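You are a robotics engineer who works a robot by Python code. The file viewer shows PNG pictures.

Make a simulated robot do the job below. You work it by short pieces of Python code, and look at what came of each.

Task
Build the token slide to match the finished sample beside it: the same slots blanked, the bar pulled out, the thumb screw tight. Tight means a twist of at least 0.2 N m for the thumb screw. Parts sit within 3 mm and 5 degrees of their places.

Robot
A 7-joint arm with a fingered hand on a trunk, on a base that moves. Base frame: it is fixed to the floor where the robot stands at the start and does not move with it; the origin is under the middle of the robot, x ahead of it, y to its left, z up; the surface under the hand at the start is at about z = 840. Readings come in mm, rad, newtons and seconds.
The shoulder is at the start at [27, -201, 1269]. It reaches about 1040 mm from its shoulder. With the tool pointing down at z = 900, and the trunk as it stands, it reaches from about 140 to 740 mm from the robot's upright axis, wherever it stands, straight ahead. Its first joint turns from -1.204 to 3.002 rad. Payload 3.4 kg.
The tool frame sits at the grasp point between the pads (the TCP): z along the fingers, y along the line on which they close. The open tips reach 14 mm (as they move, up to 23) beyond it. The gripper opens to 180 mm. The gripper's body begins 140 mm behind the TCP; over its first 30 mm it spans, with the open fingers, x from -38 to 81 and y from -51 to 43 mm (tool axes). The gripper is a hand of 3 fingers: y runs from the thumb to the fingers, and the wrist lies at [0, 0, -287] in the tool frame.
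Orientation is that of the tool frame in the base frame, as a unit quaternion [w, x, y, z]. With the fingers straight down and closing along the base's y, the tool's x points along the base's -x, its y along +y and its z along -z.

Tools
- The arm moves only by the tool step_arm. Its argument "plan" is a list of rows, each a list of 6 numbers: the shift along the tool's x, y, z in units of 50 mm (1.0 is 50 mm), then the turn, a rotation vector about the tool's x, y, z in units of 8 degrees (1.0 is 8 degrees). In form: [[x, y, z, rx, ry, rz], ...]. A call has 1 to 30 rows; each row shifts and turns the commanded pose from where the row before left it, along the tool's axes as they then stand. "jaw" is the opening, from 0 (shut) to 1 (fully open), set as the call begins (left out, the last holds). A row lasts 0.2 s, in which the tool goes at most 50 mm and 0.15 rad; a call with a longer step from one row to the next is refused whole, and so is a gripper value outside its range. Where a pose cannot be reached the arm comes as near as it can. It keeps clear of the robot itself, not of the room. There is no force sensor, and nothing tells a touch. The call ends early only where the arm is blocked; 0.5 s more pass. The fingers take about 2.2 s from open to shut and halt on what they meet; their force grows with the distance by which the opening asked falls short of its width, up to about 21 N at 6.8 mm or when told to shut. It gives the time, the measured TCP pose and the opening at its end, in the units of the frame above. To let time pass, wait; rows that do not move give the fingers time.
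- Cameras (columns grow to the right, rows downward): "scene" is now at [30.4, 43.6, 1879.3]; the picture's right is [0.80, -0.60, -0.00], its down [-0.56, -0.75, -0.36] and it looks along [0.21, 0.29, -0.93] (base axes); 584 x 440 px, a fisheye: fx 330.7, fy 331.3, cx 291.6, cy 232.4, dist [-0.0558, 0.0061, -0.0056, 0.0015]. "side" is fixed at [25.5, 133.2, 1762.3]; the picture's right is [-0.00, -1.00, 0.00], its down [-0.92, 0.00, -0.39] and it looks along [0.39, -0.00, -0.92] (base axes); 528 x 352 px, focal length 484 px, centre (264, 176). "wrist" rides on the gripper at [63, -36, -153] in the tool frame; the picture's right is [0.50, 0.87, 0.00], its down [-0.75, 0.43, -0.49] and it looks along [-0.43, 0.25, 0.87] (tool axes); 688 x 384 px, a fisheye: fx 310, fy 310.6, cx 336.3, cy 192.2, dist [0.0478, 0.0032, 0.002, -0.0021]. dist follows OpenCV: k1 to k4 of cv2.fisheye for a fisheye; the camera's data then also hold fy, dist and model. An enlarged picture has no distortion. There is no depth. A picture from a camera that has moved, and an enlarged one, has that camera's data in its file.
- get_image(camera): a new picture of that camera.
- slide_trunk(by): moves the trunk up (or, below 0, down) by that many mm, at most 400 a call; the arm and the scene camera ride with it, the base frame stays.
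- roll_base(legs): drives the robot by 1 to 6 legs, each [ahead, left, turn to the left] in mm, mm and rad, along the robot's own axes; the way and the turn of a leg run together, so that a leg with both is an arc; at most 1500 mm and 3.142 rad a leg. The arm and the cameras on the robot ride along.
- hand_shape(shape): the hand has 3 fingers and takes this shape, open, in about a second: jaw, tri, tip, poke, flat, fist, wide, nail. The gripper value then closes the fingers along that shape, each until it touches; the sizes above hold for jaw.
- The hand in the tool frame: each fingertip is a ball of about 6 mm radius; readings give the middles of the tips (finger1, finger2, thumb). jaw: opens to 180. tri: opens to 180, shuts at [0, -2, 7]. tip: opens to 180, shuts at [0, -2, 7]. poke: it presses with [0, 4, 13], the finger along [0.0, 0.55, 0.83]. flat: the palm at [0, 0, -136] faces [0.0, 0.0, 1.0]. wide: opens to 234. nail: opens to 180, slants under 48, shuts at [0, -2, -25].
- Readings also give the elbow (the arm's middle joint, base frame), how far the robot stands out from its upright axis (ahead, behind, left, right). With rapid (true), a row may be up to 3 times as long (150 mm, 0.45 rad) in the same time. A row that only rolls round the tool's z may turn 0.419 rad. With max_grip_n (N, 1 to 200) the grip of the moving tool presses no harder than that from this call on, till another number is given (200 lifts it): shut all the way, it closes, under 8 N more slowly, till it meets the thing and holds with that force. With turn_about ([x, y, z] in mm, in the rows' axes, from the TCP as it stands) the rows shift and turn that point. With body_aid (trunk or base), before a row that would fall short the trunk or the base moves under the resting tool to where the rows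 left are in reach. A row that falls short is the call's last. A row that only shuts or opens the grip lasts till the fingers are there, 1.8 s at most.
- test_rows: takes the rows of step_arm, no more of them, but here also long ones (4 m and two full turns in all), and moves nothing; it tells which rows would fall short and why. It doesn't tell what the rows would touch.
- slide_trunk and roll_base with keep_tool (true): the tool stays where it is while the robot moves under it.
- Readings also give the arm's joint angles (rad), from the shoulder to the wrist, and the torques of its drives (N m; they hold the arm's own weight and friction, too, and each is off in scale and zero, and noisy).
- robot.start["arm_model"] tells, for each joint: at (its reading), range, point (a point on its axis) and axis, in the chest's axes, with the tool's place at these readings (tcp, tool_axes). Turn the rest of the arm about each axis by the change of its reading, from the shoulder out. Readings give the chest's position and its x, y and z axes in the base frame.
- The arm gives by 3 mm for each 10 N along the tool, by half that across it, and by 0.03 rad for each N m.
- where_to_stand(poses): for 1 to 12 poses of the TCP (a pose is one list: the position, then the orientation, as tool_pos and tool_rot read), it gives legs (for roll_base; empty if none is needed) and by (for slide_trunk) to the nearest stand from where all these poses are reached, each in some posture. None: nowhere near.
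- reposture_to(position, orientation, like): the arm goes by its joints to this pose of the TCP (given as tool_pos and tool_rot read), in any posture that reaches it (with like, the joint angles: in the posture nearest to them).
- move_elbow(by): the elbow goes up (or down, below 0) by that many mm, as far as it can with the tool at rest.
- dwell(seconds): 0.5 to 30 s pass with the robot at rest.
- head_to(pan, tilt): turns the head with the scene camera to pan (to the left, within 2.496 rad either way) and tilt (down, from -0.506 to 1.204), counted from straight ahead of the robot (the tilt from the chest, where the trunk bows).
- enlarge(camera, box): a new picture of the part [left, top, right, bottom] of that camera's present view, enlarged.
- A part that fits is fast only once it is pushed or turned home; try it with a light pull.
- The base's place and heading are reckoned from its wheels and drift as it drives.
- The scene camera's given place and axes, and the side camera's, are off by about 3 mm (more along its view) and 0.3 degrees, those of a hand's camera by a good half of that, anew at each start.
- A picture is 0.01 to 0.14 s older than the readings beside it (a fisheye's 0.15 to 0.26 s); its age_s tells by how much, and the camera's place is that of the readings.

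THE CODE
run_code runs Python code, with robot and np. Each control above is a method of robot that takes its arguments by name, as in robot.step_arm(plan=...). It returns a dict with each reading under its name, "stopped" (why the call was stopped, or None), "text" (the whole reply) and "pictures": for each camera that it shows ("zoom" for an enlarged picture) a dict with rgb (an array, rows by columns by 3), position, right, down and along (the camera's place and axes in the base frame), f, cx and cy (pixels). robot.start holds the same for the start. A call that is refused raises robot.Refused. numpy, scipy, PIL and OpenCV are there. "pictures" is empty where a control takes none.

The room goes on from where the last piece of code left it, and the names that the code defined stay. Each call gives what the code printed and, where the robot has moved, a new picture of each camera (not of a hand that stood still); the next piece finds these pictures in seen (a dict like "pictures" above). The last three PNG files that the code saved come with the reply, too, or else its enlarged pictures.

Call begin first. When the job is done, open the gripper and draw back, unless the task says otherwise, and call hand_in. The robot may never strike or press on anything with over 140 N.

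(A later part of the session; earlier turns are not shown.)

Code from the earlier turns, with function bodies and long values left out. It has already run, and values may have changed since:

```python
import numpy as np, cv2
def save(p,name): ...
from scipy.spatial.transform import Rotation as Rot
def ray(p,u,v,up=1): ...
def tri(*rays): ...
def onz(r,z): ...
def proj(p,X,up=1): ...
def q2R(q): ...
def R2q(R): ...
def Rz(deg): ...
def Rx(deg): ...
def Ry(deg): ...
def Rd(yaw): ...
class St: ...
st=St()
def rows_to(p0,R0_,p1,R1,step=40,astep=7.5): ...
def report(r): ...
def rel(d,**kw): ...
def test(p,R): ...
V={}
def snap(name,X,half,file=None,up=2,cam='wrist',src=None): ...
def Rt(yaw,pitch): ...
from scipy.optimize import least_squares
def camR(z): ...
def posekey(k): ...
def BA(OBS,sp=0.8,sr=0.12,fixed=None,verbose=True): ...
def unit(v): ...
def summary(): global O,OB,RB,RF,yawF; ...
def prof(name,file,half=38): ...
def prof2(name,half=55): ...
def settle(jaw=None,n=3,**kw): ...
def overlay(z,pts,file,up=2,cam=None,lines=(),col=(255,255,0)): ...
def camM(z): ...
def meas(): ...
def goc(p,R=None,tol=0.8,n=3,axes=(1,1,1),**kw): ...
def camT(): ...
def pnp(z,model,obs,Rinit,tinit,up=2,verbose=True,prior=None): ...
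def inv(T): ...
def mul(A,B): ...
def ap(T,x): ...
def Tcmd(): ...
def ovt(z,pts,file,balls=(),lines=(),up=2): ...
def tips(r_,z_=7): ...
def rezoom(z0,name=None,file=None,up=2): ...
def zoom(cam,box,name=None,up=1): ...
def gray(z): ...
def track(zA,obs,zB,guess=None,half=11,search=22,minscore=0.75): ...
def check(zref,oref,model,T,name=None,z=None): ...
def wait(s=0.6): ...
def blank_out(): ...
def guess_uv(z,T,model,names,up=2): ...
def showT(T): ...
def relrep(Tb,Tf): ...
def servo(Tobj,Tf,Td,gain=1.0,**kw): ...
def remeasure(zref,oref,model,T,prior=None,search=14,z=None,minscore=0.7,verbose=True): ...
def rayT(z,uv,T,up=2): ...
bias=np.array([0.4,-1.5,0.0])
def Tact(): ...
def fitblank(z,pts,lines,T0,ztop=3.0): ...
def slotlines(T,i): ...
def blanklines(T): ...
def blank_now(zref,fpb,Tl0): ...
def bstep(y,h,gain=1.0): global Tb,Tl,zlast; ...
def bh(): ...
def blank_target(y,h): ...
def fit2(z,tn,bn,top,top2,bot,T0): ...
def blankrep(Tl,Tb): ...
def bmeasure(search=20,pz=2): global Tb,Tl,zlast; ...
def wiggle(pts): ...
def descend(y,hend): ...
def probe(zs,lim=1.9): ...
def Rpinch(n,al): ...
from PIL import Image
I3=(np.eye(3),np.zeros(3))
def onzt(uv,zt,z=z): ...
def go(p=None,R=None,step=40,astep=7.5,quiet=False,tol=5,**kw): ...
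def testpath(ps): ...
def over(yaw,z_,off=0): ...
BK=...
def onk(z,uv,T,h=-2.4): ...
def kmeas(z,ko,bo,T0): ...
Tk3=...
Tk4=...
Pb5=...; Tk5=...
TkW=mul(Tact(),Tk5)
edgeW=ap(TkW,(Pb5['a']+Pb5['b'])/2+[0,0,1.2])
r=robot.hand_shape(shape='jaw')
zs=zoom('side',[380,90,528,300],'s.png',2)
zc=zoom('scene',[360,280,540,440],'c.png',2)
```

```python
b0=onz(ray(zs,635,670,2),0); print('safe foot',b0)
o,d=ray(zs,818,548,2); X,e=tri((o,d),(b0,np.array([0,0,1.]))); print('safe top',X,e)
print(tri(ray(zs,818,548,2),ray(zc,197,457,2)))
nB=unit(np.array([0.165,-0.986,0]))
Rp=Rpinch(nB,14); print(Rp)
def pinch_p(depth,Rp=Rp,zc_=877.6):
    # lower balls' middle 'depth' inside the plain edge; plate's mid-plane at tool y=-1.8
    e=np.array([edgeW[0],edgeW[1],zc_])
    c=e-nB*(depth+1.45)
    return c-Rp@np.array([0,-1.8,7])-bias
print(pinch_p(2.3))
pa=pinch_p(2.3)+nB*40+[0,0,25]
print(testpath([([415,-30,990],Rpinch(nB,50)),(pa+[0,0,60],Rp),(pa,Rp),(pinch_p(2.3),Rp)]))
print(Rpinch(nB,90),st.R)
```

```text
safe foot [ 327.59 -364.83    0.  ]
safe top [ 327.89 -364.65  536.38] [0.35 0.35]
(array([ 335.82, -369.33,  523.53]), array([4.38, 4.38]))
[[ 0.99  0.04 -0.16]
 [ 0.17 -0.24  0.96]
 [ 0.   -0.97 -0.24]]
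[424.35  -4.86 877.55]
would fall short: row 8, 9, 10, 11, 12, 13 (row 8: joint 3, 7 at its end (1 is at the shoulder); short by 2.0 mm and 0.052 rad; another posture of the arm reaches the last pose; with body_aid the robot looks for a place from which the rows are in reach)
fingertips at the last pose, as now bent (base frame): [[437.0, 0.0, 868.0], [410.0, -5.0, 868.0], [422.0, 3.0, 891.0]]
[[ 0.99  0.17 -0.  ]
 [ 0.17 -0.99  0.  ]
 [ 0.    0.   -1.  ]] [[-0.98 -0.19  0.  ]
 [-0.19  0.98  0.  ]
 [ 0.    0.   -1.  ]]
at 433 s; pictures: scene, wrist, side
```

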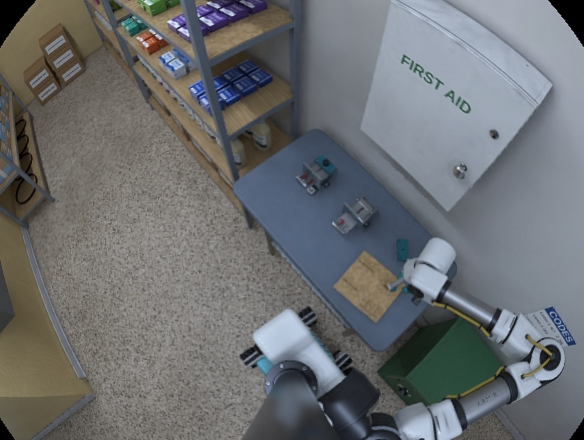

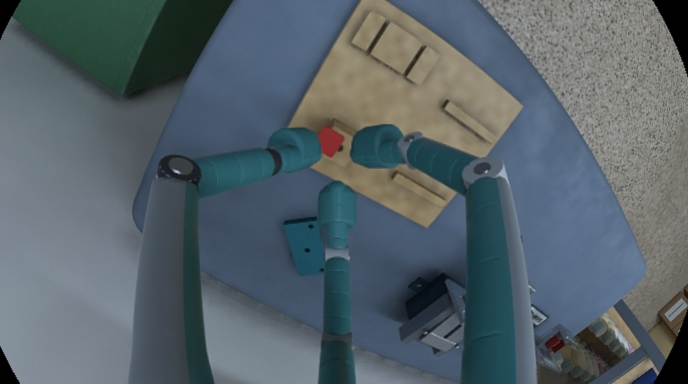

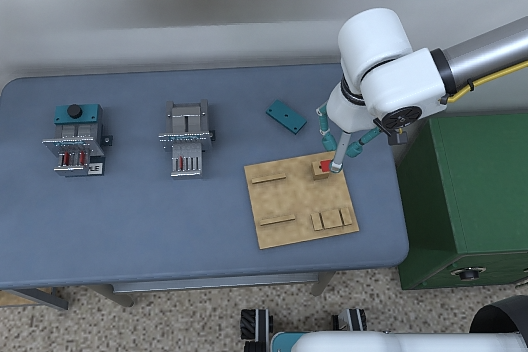

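```python
hp=pa+[0,0,70]
def rollR(R,a): return R@Rz(a)
for sgn in (1,-1):
    path=[([415,-20,985],rollR(Rpinch(nB,50),180)),([420,-30,980],rollR(Rpinch(nB,35),90*sgn)),(hp,Rpinch(nB,25)),(pa,Rp),(pinch_p(2.3),Rp)]
    print(sgn,testpath(path))
print(robot.start['arm_model'].keys())
AM=robot.start['arm_model']
def fk(q,chest=None):
    R=np.eye(3);t=np.zeros(3); pts=[]
    for i in range(7):
        a=np.array(AM['axis'][i],float);a/=np.linalg.norm(a);p=np.array(AM['point'][i],float)
        pts.append(R@p+t)
        Ri=Rot.from_rotvec(a*(q[i]-AM['at'][i])).as_matrix(); t=t+R@(p-Ri@p); R=R@Ri
    C=np.array(st.last['chest axes']).T; c=np.array(st.last['chest position'])
    return C@R@np.array(AM['tool_axes']).T, C@(R@np.array(AM['tcp'])+t)+c,[C@x+c for x in pts]
Rf,pf,J=fk(st.last['joint angles']); print(pf,meas()[0],Rf,J[3],st.last['elbow'])
rng=np.array(AM['range'])
def ik(p,R,q0,w=0.5):
    def f(q):
        Rf,pf,_=fk(q); return np.r_[pf-p,300*Rot.from_matrix(Rf@R.T).as_rotvec(),w*(q-q0)]
    s=least_squares(f,np.clip(q0,rng[:,0]+.06,rng[:,1]-.06),bounds=(rng[:,0]+.05,rng[:,1]-.05)); return s.x,np.linalg.norm(f(s.x)[:6])
rs=np.random.RandomState(0)
for k in range(14):
    q0=np.array(st.last['joint angles'])+rs.randn(7)*np.array([.4,.4,.5,.3,1,1,2])
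    q,e=ik(pinch_p(2.3),Rp,q0)
    if e<1: print(q.round(2),e.round(2),fk(q)[2][3].round(0))
```

```text
1 would fall short: row 10, 11, 12, 13, 14, 15 (row 10: joint 7 at its end (1 is at the shoulder); short by 2.0 mm and 0.192 rad; another posture of the arm reaches the last pose; with body_aid the robot looks for a place from which the rows are in reach)
fingertips at the last pose, as now bent (base frame): [[437.0, 0.0, 868.0], [410.0, -5.0, 868.0], [422.0, 3.0, 891.0]]
-1 every row is in reach
fingertips at the last pose, as now bent (base frame): [[437.0, 0.0, 868.0], [410.0, -5.0, 868.0], [422.0, 3.0, 891.0]]
dict_keys(['at', 'range', 'point', 'axis', 'slides', 'tcp', 'tool_axes'])
[397.77  -1.27 990.38] [401.2  -2.5 988.8] [[-0.98 -0.19  0.  ]
 [-0.19  0.98  0.  ]
 [-0.    0.   -1.  ]] [ 375.59 -343.08 1414.07] [375.3, -343.5, 1412.8]
[ 0.98  0.8  -1.62  1.47  2.81 -0.91  1.12] 0.0 [ 261. -456. 1188.]
[ 0.98  0.8  -1.62  1.47  2.81 -0.91  1.12] 0.0 [ 261. -456. 1188.]
[ 1.31  0.66 -2.52  1.51  0.52  0.94 -2.82] 0.01 [ 318. -425. 1246.]
[ 1.43  0.5  -2.52  1.29 -2.56 -1.06  0.54] 0.0 [ 360. -371. 1277.]
[ 1.09  0.77 -2.15  1.43  0.16  0.91 -2.57] 0.01 [ 274. -451. 1201.]
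[ 1.23  0.71 -2.37  1.48  0.37  0.92 -2.72] 0.01 [ 300. -439. 1228.]
[ 1.2   0.73 -2.33  1.47  0.33  0.91 -2.69] 0.0 [ 295. -442. 1223.]
[ 1.43  0.5  -2.52  1.29 -2.56 -1.06  0.54] 0.0 [ 360. -371. 1277.]
[ 1.21  0.72 -2.35  1.47  0.35  0.91 -2.7 ] 0.01 [ 297. -440. 1225.]
[ 0.98  0.8  -1.62  1.47  2.81 -0.91  1.12] 0.0 [ 261. -456. 1188.]
[ 1.26  0.7  -2.42  1.49  0.43  0.92 -2.76] 0.01 [ 307. -434. 1235.]
[ 1.31  0.66 -2.52  1.51  0.52  0.94 -2.82] 0.0 [ 318. -425. 1246.]
[ 0.97  0.79 -1.95  1.39 -0.03  0.92 -2.45] 0.0 [ 253. -456. 1177.]
[ 0.66  0.8  -1.17  1.54  2.44 -0.99  1.37] 0.0 [ 209. -458. 1132.]
at 433 s; pictures: scene, wrist, side
```

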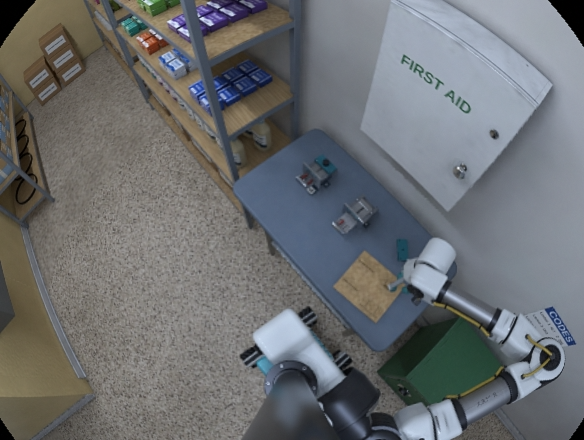

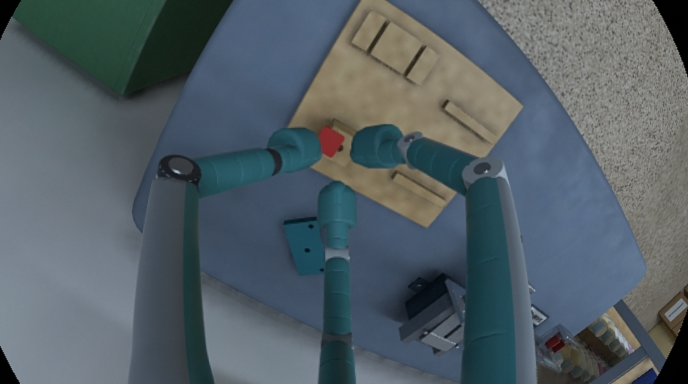

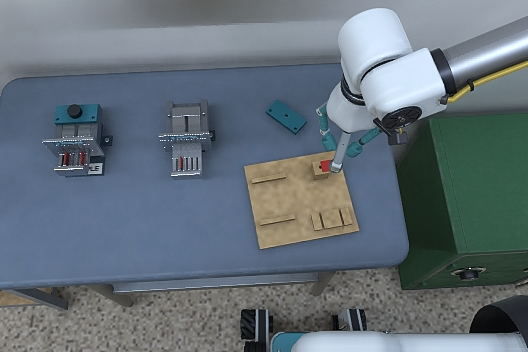

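```python
PATH=[([415,-20,985],rollR(Rpinch(nB,50),180)),([420,-30,980],rollR(Rpinch(nB,35),-90)),(hp,Rpinch(nB,25)),(pa,Rp)]
for p_,R_ in PATH:
    go(p_,R_,step=25,astep=6); print(st.last['joint angles'],st.last['elbow'])
wait(0.6)
z=zoom('wrist',[266,95,406,235],'z.png',2); V['p1']=z; z['cmd']=(st.p.copy(),st.R.copy())
```

```text
t 435.2 cmd [415. -20. 985.] meas-cmd [ 0.9 -1.7  0.5] rot err deg [ 0.15 -0.03  0.01] w 20.3 stop None
[1.55, 0.949, -1.922, 2.224, 1.756, -0.682, -0.677] [270.3, -496.0, 1338.8]
t 439.0 cmd [420. -30. 980.] meas-cmd [ 0.2 -2.4 -0.6] rot err deg [0.23 0.08 0.05] w 20.3 stop None
[1.503, 0.986, -1.939, 2.037, 2.34, -0.611, 0.253] [256.4, -505.6, 1333.2]
t 442.8 cmd [430.96 -44.31 972.55] meas-cmd [-0.06 -3.39 -0.25] rot err deg [ 0.26 -0.16  0.18] w 20.3 stop None
[1.262, 1.016, -1.71, 1.85, 2.571, -0.784, 1.52] [237.7, -510.3, 1280.7]
t 443.9 cmd [430.96 -44.31 902.55] meas-cmd [-0.66 -2.89 -0.95] rot err deg [0.05 0.11 0.05] w 20.3 stop None
[0.84, 0.878, -1.388, 1.501, 2.648, -1.011, 1.236] [226.0, -478.5, 1189.1]
at 444 s; pictures: scene, wrist, side, z.png
```

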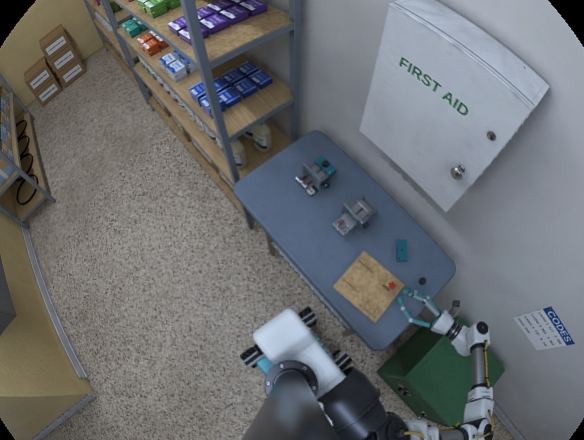

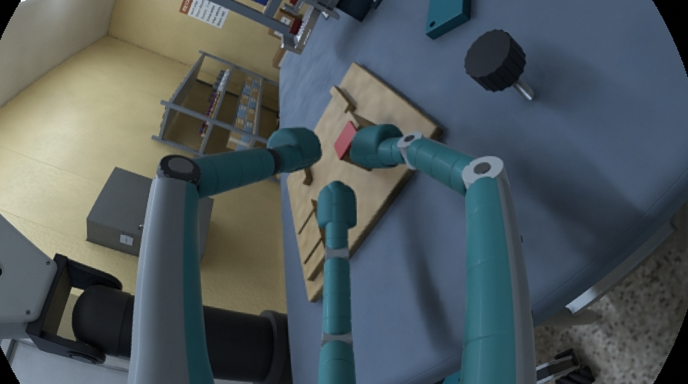

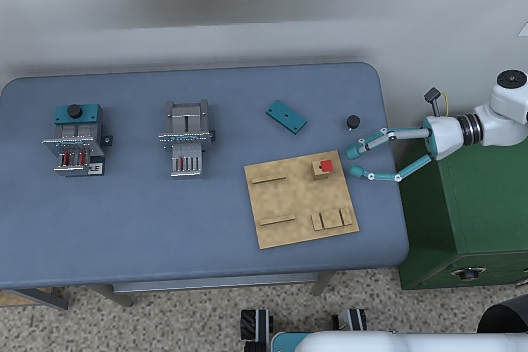

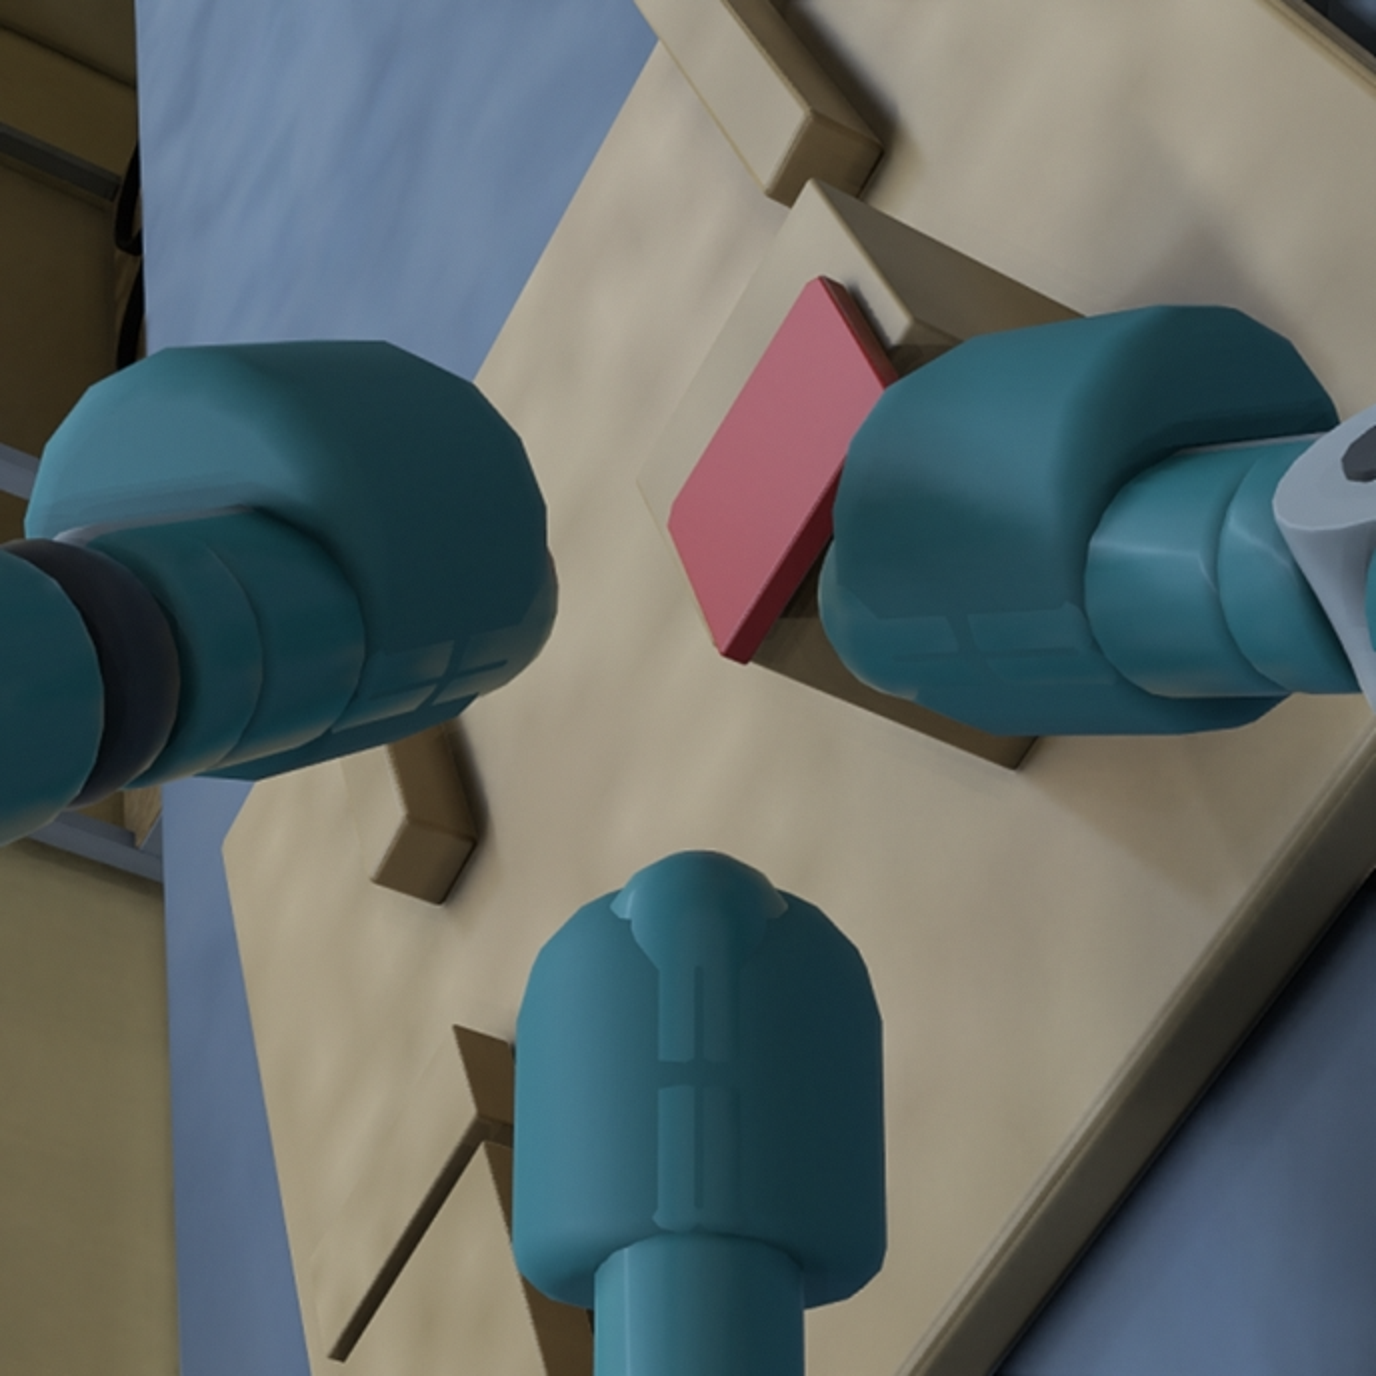

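```python
BK2=dict(BK); BK2.update(mm0=np.array([-15,15,30.]),b=np.array([-12.88,22.5,-2.4]),b0=np.array([-12.88,22.5,0]),a=np.array([11.17,23.3,-2.4]),a0=np.array([11.17,23.3,0]),e=np.array([10.4,1.25,-2.4]),c=np.array([-12.2,2.0,-2.4]))
T0=mul(inv(Tact()),TkW)
Tp=pnp(V['p1'],BK2,{'pp':(811,179),'pm':(912,325),'mp':(637,483),'mm0':(1018,768),'b':(722,654),'b0':(747,663),'e':(820,277),'c':(668,526)},T0[0],T0[1],prior=[5,5,5,0.5,0.5,0.5])
print(mul(Tact(),Tp))
ovt(V['p1'],{k:ap(Tp,v) for k,v in BK2.items()},'o.png',balls=tips(16.1))
zS=zoom('wrist',[450,15,550,115],'z.png',2); V['screwside']=zS; zS['cmd']=(st.p.copy(),st.R.copy())
```

```text
pnp rms 4.79 worst e 11.4 delta [ 0.44 -3.95  3.3  -0.82 -0.29 -0.19]
(array([[ 0.98,  0.19,  0.  ],
       [ 0.19, -0.98, -0.01],
       [-0.  ,  0.01, -1.  ]]), array([420.44,  23.89, 878.16]))
at 444 s; pictures: o.png, z.png
```

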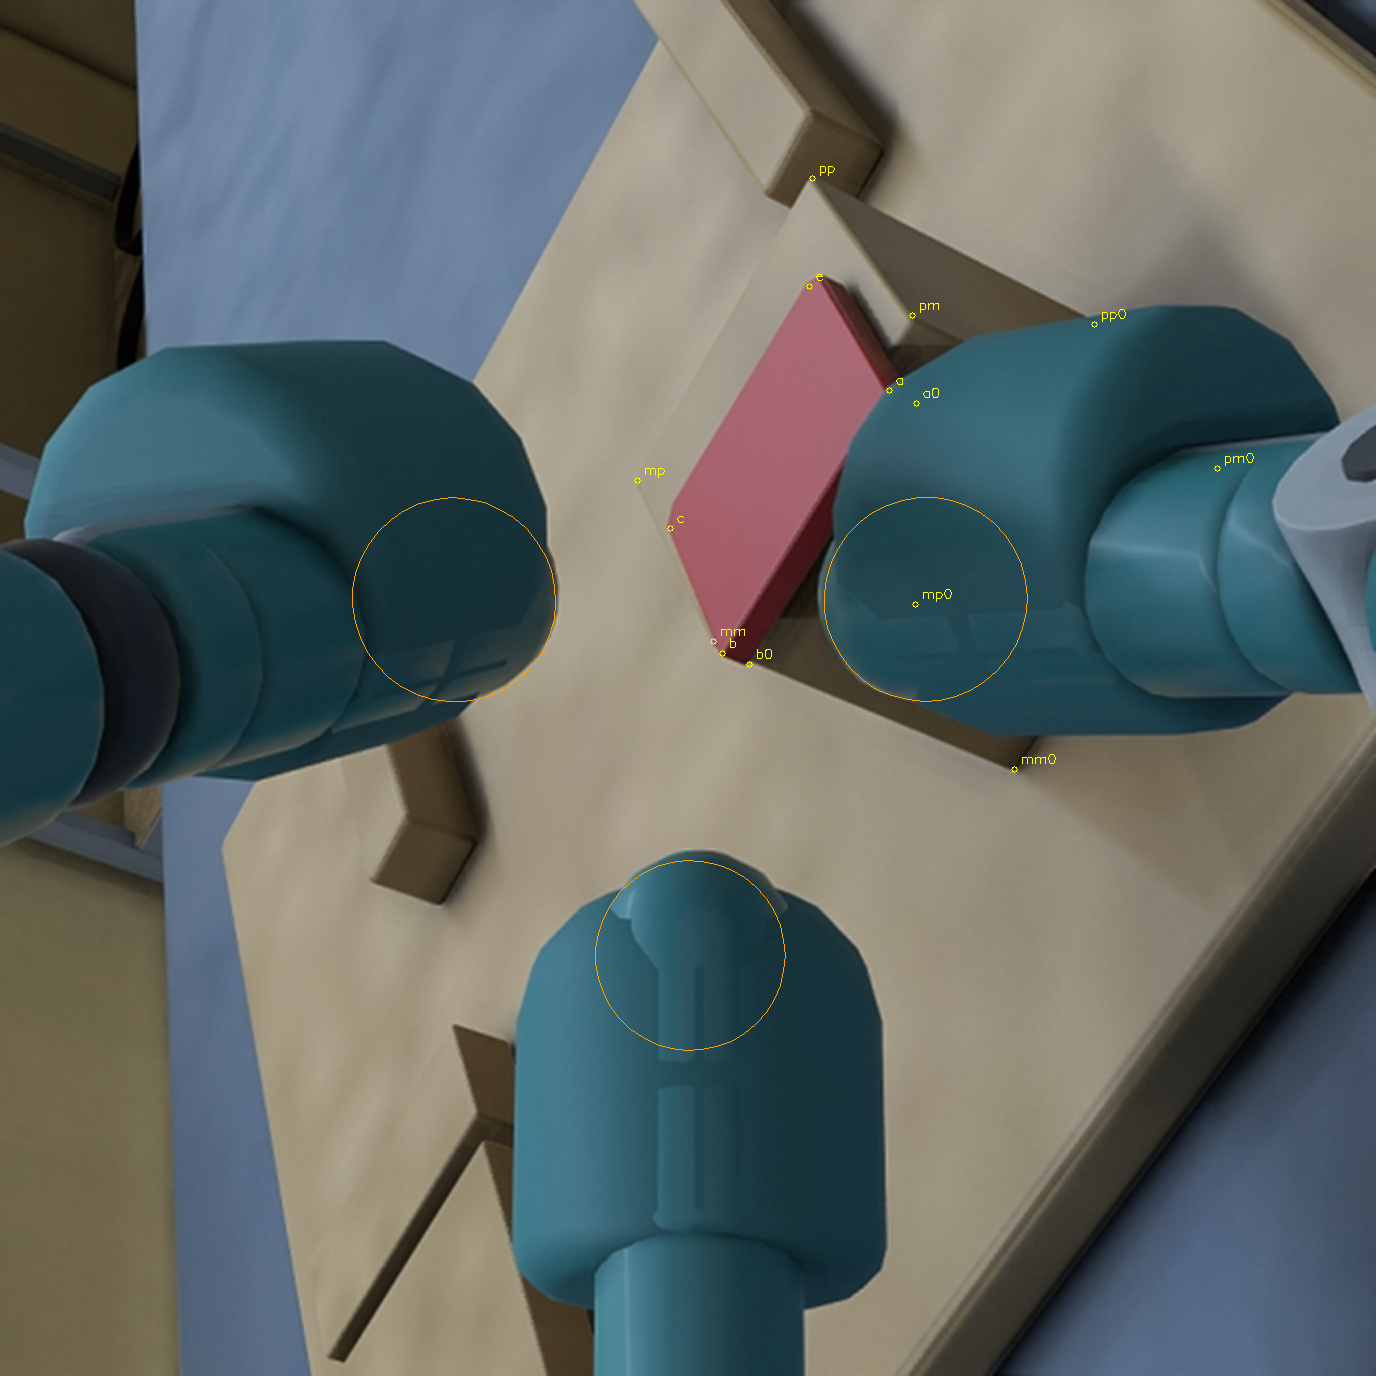

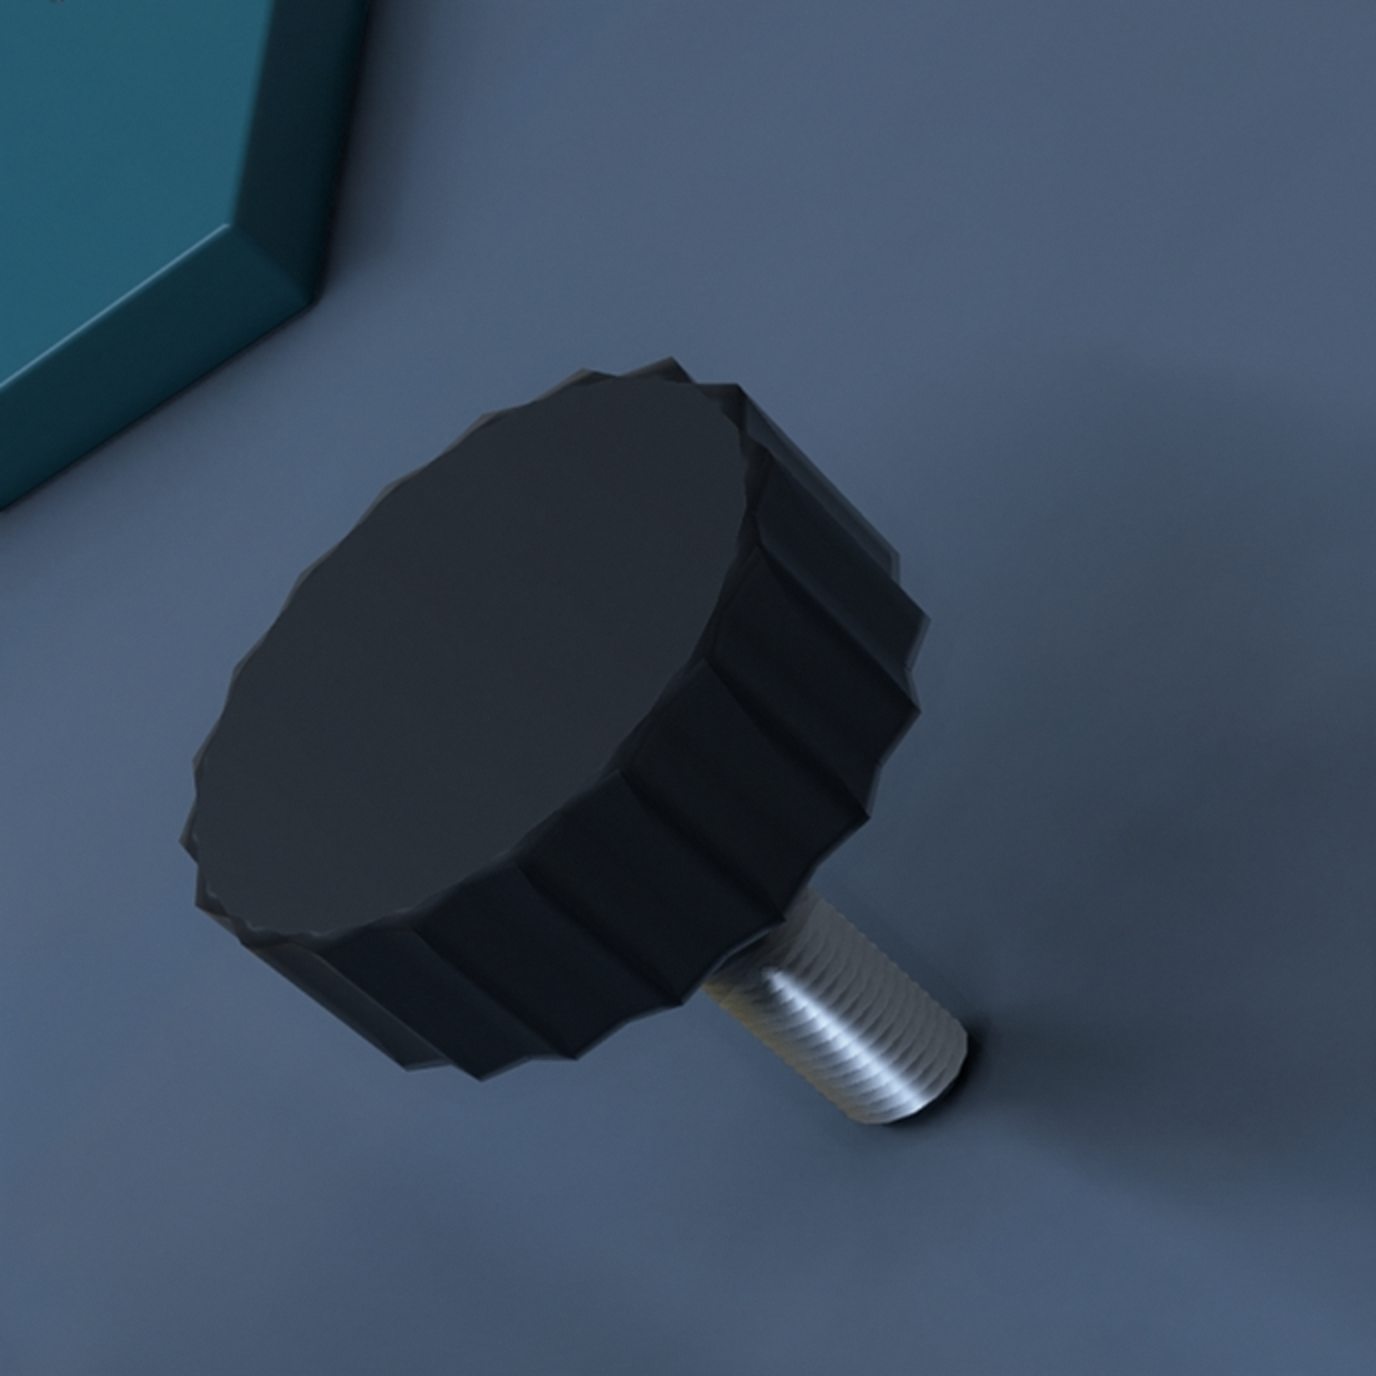

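```python
pg=pinch_p(2.3,zc_=879.0)
go(pg+nB*25+[0,0,-1],step=10,jaw=0.14)
go(pg+nB*12+[0,0,-1],step=5); wait(0.6)
z=rezoom(V['p1'],'p2','z.png'); print(st.last['gripper_width'],st.last['fingertips'],st.last['joint angles'])
```

```text
t 445.4 cmd [428.48 -29.51 877.95] meas-cmd [-0.38 -0.79  0.15] rot err deg [0.05 0.11 0.05] w 26.2 stop None
t 446.5 cmd [426.34 -16.69 877.95] meas-cmd [-0.64 -2.01 -0.35] rot err deg [ 0.07 -0.05  0.07] w 26.2 stop None
26.2 [[17.6, 8.7, 7.2], [-17.1, 9.1, 7.1], [0.2, -18.9, 6.8]] [0.698, 0.806, -1.23, 1.494, 2.496, -1.002, 1.306]
at 447 s; pictures: scene, wrist, side, z.png
```

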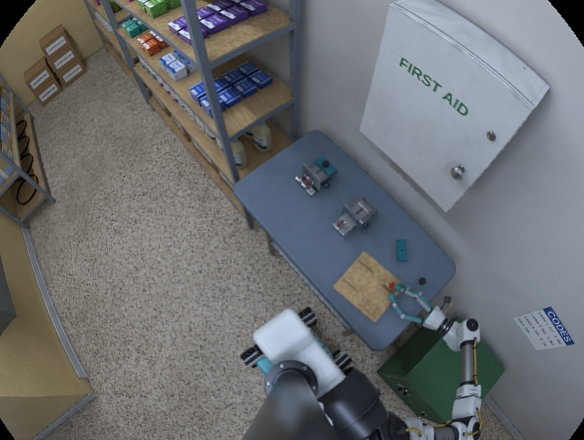

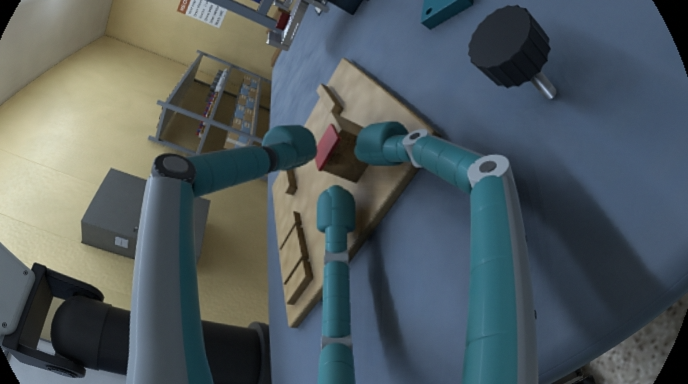

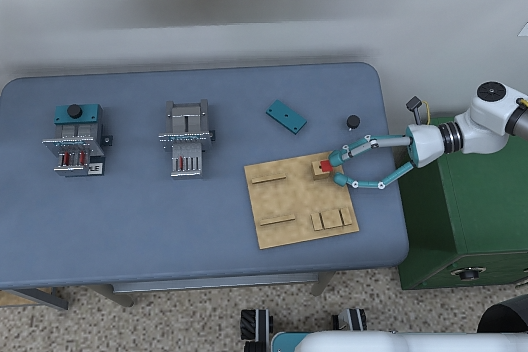

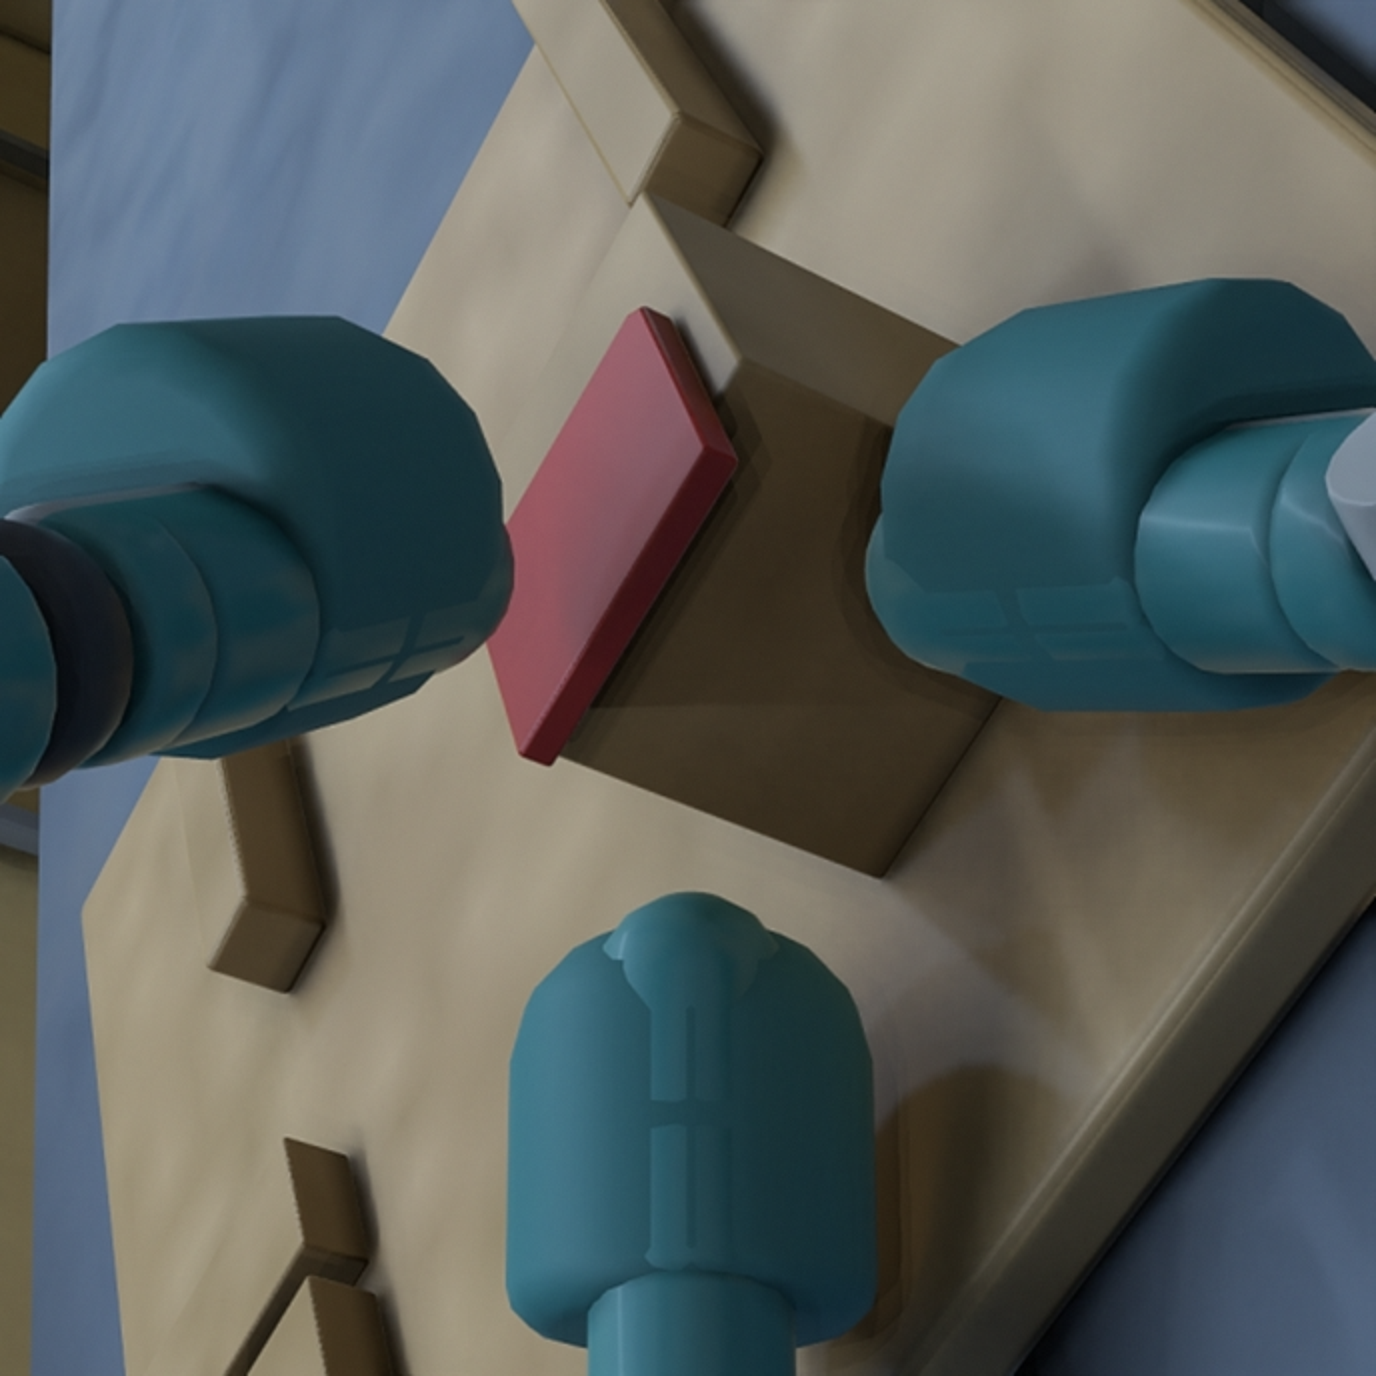

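```python
BK2['f']=np.array([11.84,2.84,-2.4])
o1={'pp':(811,179),'pm':(912,325),'mm0':(1018,768),'b':(722,654),'b0':(747,663),'f':(820,277)}
o2={'pp':(645,192),'pm':(744,358),'mm0':(883,878),'b':(521,755),'b0':(550,766),'f':(643,307),'a':(706,445),'a0':(739,459)}
T0=mul(inv(Tact()),TkW)
Tp2=pnp(V['p2'],BK2,o2,T0[0],T0[1],prior=[5,5,5,0.5,0.5,0.5]); print(mul(Tact(),Tp2))
def wray(z,uv):
    o,d=rayT(z,uv,I3); R=z['cmd'][1]; return R@o+z['cmd'][0]+bias,R@d
for k in o1: 
    X,e=tri(wray(V['p1'],o1[k]),wray(V['p2'],o2[k])); print(k,X,e,ap(mul(Tact(),Tp2),BK2[k]))
def ballsK(T,r_,shift=np.zeros(3)): return [ap(inv(T),b+shift) for b in tips(r_)]
print('balls in block frame now (r=19)',ballsK(Tp2,19),'r=9.9',ballsK(Tp2,9.9))
zs=snap('ps',edgeW,28,'s.png',2,'side')
```

```text
pnp rms 1.82 worst pm 4.2 delta [ 0.8  -2.71  1.48 -1.03 -0.26 -0.36]
(array([[ 0.98,  0.19,  0.01],
       [ 0.19, -0.98, -0.01],
       [ 0.  ,  0.01, -1.  ]]), array([421.09,  21.88, 877.21]))
pp [423.07  63.01 867.86] [0.5 0.5] [432.91  39.49 877.04]
pm [428.09  32.6  866.63] [0.35 0.35] [438.7   10.06 877.47]
mm0 [407.15   8.03 845.53] [0.9 0.9] [409.43   3.87 847.38]
b [407.61   5.61 876.51] [0.82 0.82] [412.78  -2.64 879.89]
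b0 [408.52   4.33 874.9 ] [0.83 0.83] [412.79  -2.68 877.49]
f [424.39  41.15 871.86] [0.54 0.54] [433.24  21.41 879.69]
balls in block frame now (r=19) [array([14.35, 36.24, 10.73]), array([-18.54,  35.31,  10.62]), array([ -1.82,  29.27, -17.07])] r=9.9 [array([ 6.52, 34.98,  6.28]), array([-10.62,  34.49,   6.22]), array([-1.91, 31.35, -8.21])]
at 447 s; pictures: s.png
```

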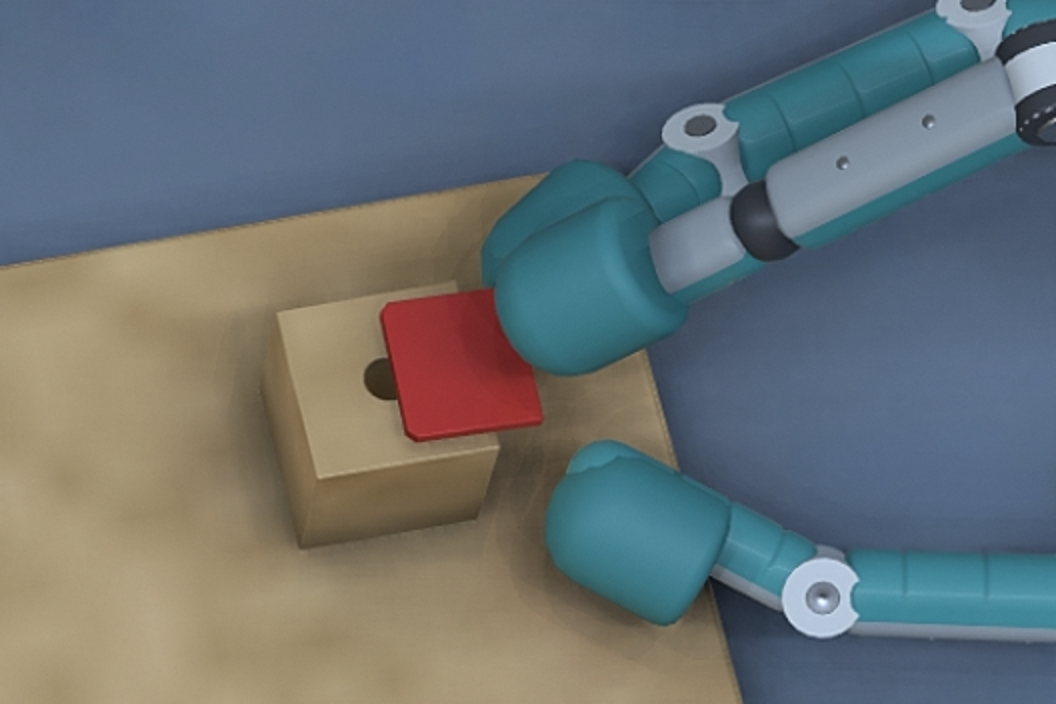

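```python
c_mm=onz(ray(zs,499,447,2),876.7); c_mp=onz(ray(zs,318,479,2),876.7); c_pp=onz(ray(zs,277,313,2),876.7)
ball=onz(ray(zs,605,477,2),876.7-10.6); bb=onz(ray(zs,542,421,2),879.1)
ey=unit(c_mm-c_mp); ex=unit(c_pp-c_mp)
print(np.linalg.norm(c_mm-c_mp),np.linalg.norm(c_pp-c_mp),ey,ex)
print('ball in block frame',(ball-c_mm)@ex-15,(ball-c_mm)@ey+15,' b',(bb-c_mm)@ex-15,(bb-c_mm)@ey+15)
```

```text
29.477013872240228 29.40570454110203 [ 0.19 -0.98  0.  ] [0.98 0.18 0.  ]
ball in block frame -18.98407985834164 32.83361133648032  b -12.828793346339674 22.229819672762606
at 447 s; pictures: none, as the robot has not moved
```

```python
go(st.p+2.05*ex-8*ey+[0,0,1.0],step=3)
go(st.p-3.8*ey+[0,0,0.6],step=1.3); 
settle(0.085,3); wait(0.6)
z=rezoom(V['p1'],'p3','z.png'); print(st.last['gripper_width'],st.last['fingertips'],st.last['joint torques'])
zs=snap('ps2',edgeW,28,'s.png',2,'side')
```

```text
t 448.0 cmd [426.86  -8.46 878.95] meas-cmd [-0.26 -2.24 -1.05] rot err deg [ 0.06  0.02 -0.02] w 26.2 stop None
t 448.9 cmd [426.15  -4.73 879.55] meas-cmd [-1.15 -3.77 -0.35] rot err deg [ 0.06  0.02 -0.02] w 26.2 stop None
14.6 [[12.4, 6.4, 7.9], [-13.3, 6.4, 5.8], [0.1, -14.2, 7.5]] [19.01, 8.91, 6.66, 3.62, 0.6, -0.04, -0.02]
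at 451 s; pictures: scene, wrist, side, z.png, s.png
```

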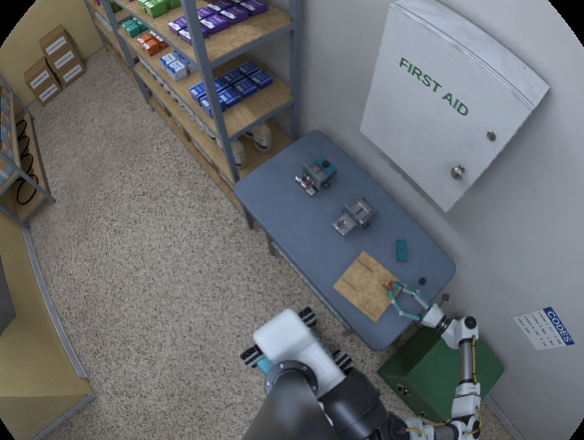

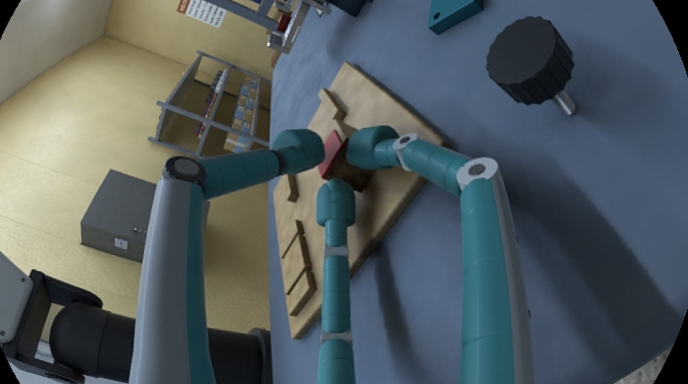

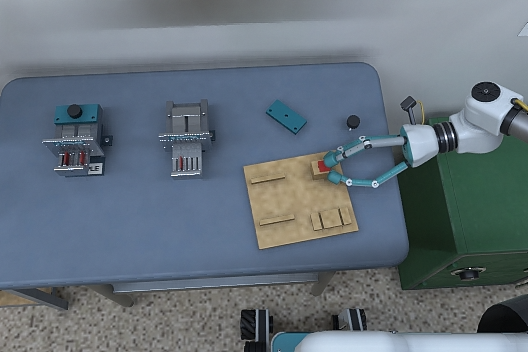

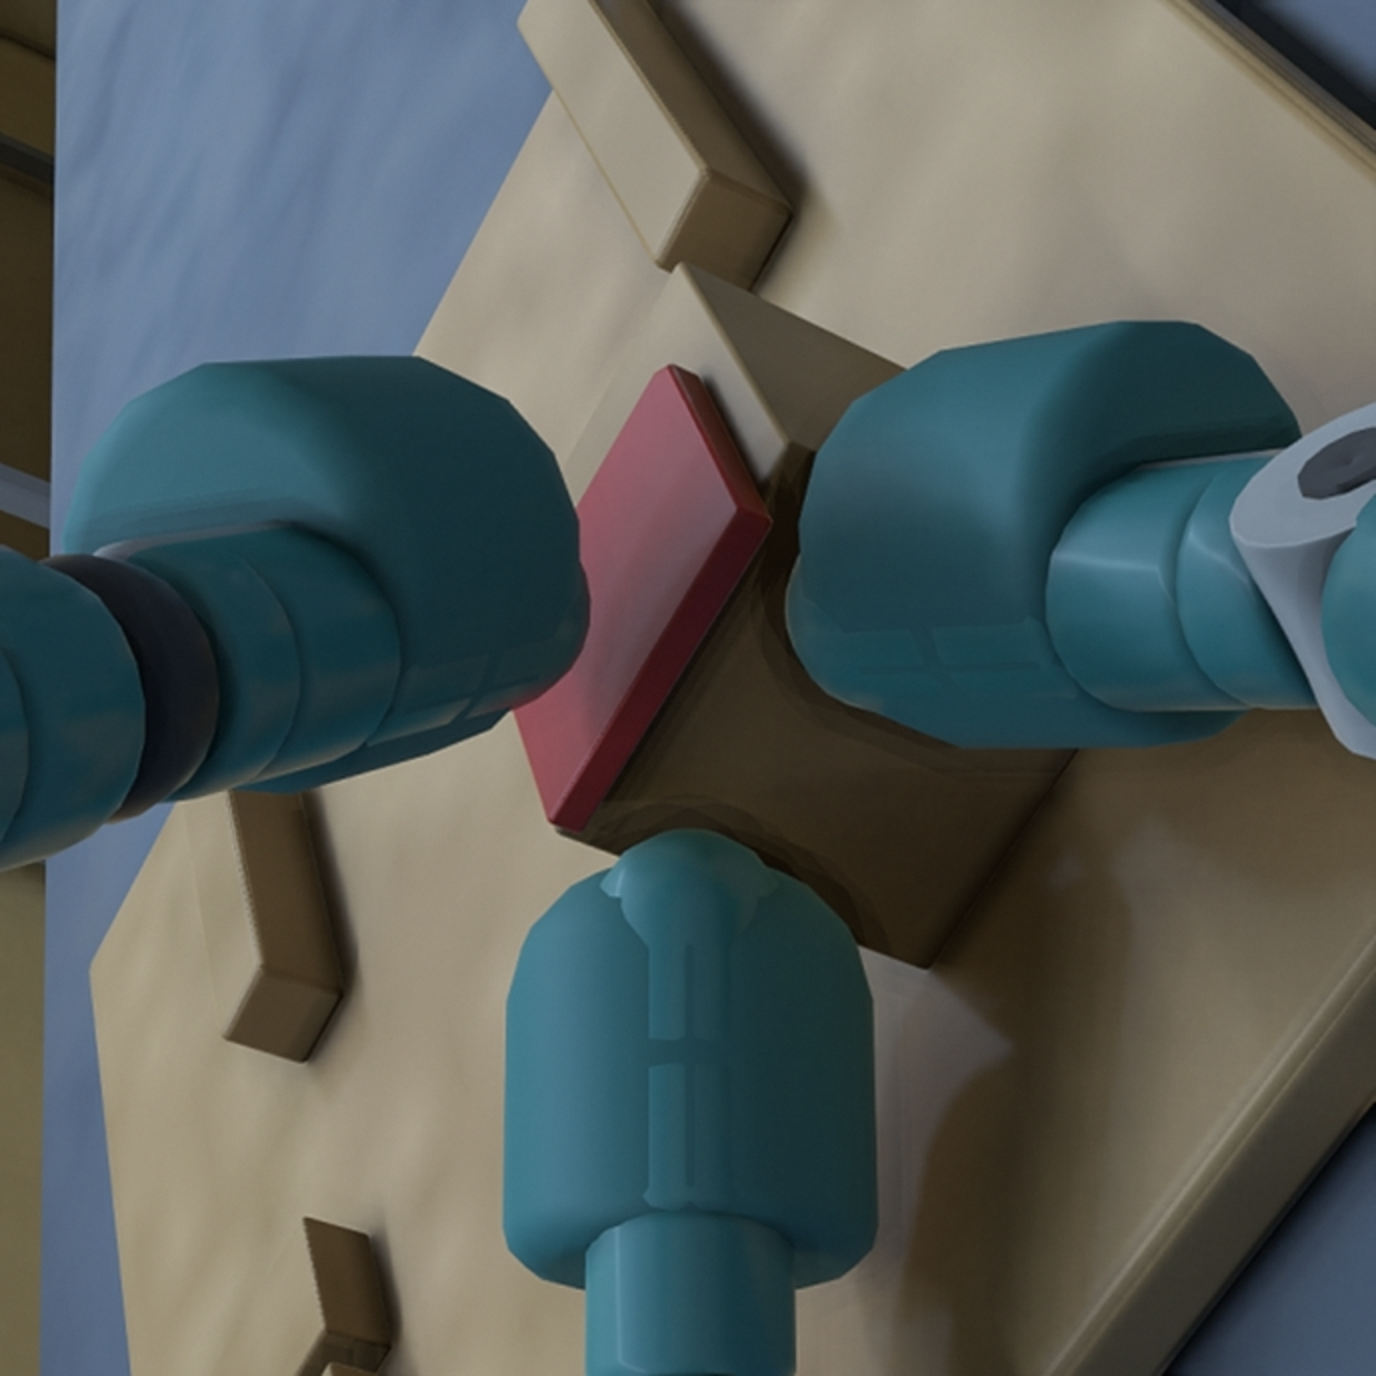

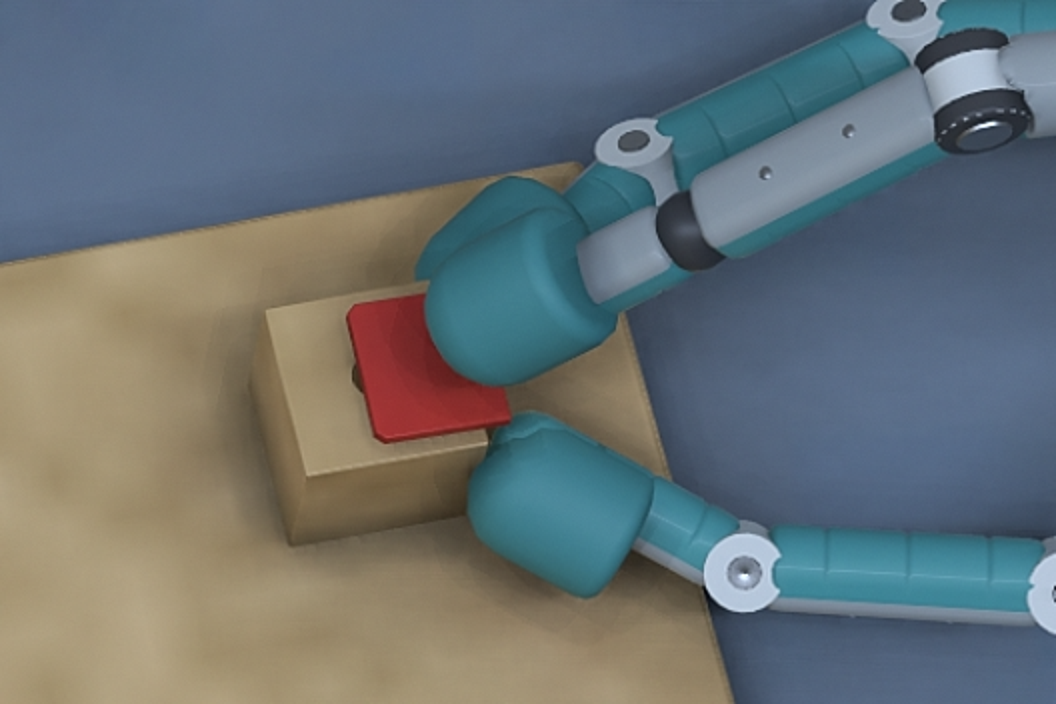

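```python
print(V['ps']['box'],V['ps2']['box'])
for l in st.log[-5:]: print(l[0],l[2],l[4])
a=np.asarray(V['ps']['rgb']).astype(float); b=np.asarray(V['ps2']['rgb']).astype(float)
print(a.shape,b.shape,V['ps']['cx'],V['ps2']['cx'],V['ps']['cy'],V['ps2']['cy'])
im=np.dstack([a.mean(2),b.mean(2),b.mean(2)]).astype('uint8')
Image.fromarray(im).resize((im.shape[1]*2,im.shape[0]*2),Image.BICUBIC).save('d.png')
```

```text
[290, 137, 374, 193] [290, 137, 374, 193]
[430.96 -44.31 902.55] [430.3, -47.2, 901.6] [19.52, 7.0, 7.59, 2.24, 0.49, -0.2, -0.06]
[428.48 -29.51 877.95] [428.1, -30.3, 878.1] [19.02, 8.69, 7.47, 3.42, 0.6, -0.05, 0.14]
[426.34 -16.69 877.95] [425.7, -18.7, 877.6] [18.86, 8.3, 7.02, 3.58, 0.5, -0.07, 0.13]
[426.86  -8.46 878.95] [426.6, -10.7, 877.9] [20.0, 7.61, 7.47, 3.67, 0.43, -0.09, 0.02]
[426.15  -4.73 879.55] [425.0, -8.5, 879.2] [17.91, 7.85, 7.3, 3.72, 0.54, -0.13, 0.05]
(352, 528, 3) (352, 528, 3) -163.4 -163.4 245.1 245.1
at 451 s; pictures: d.png
```

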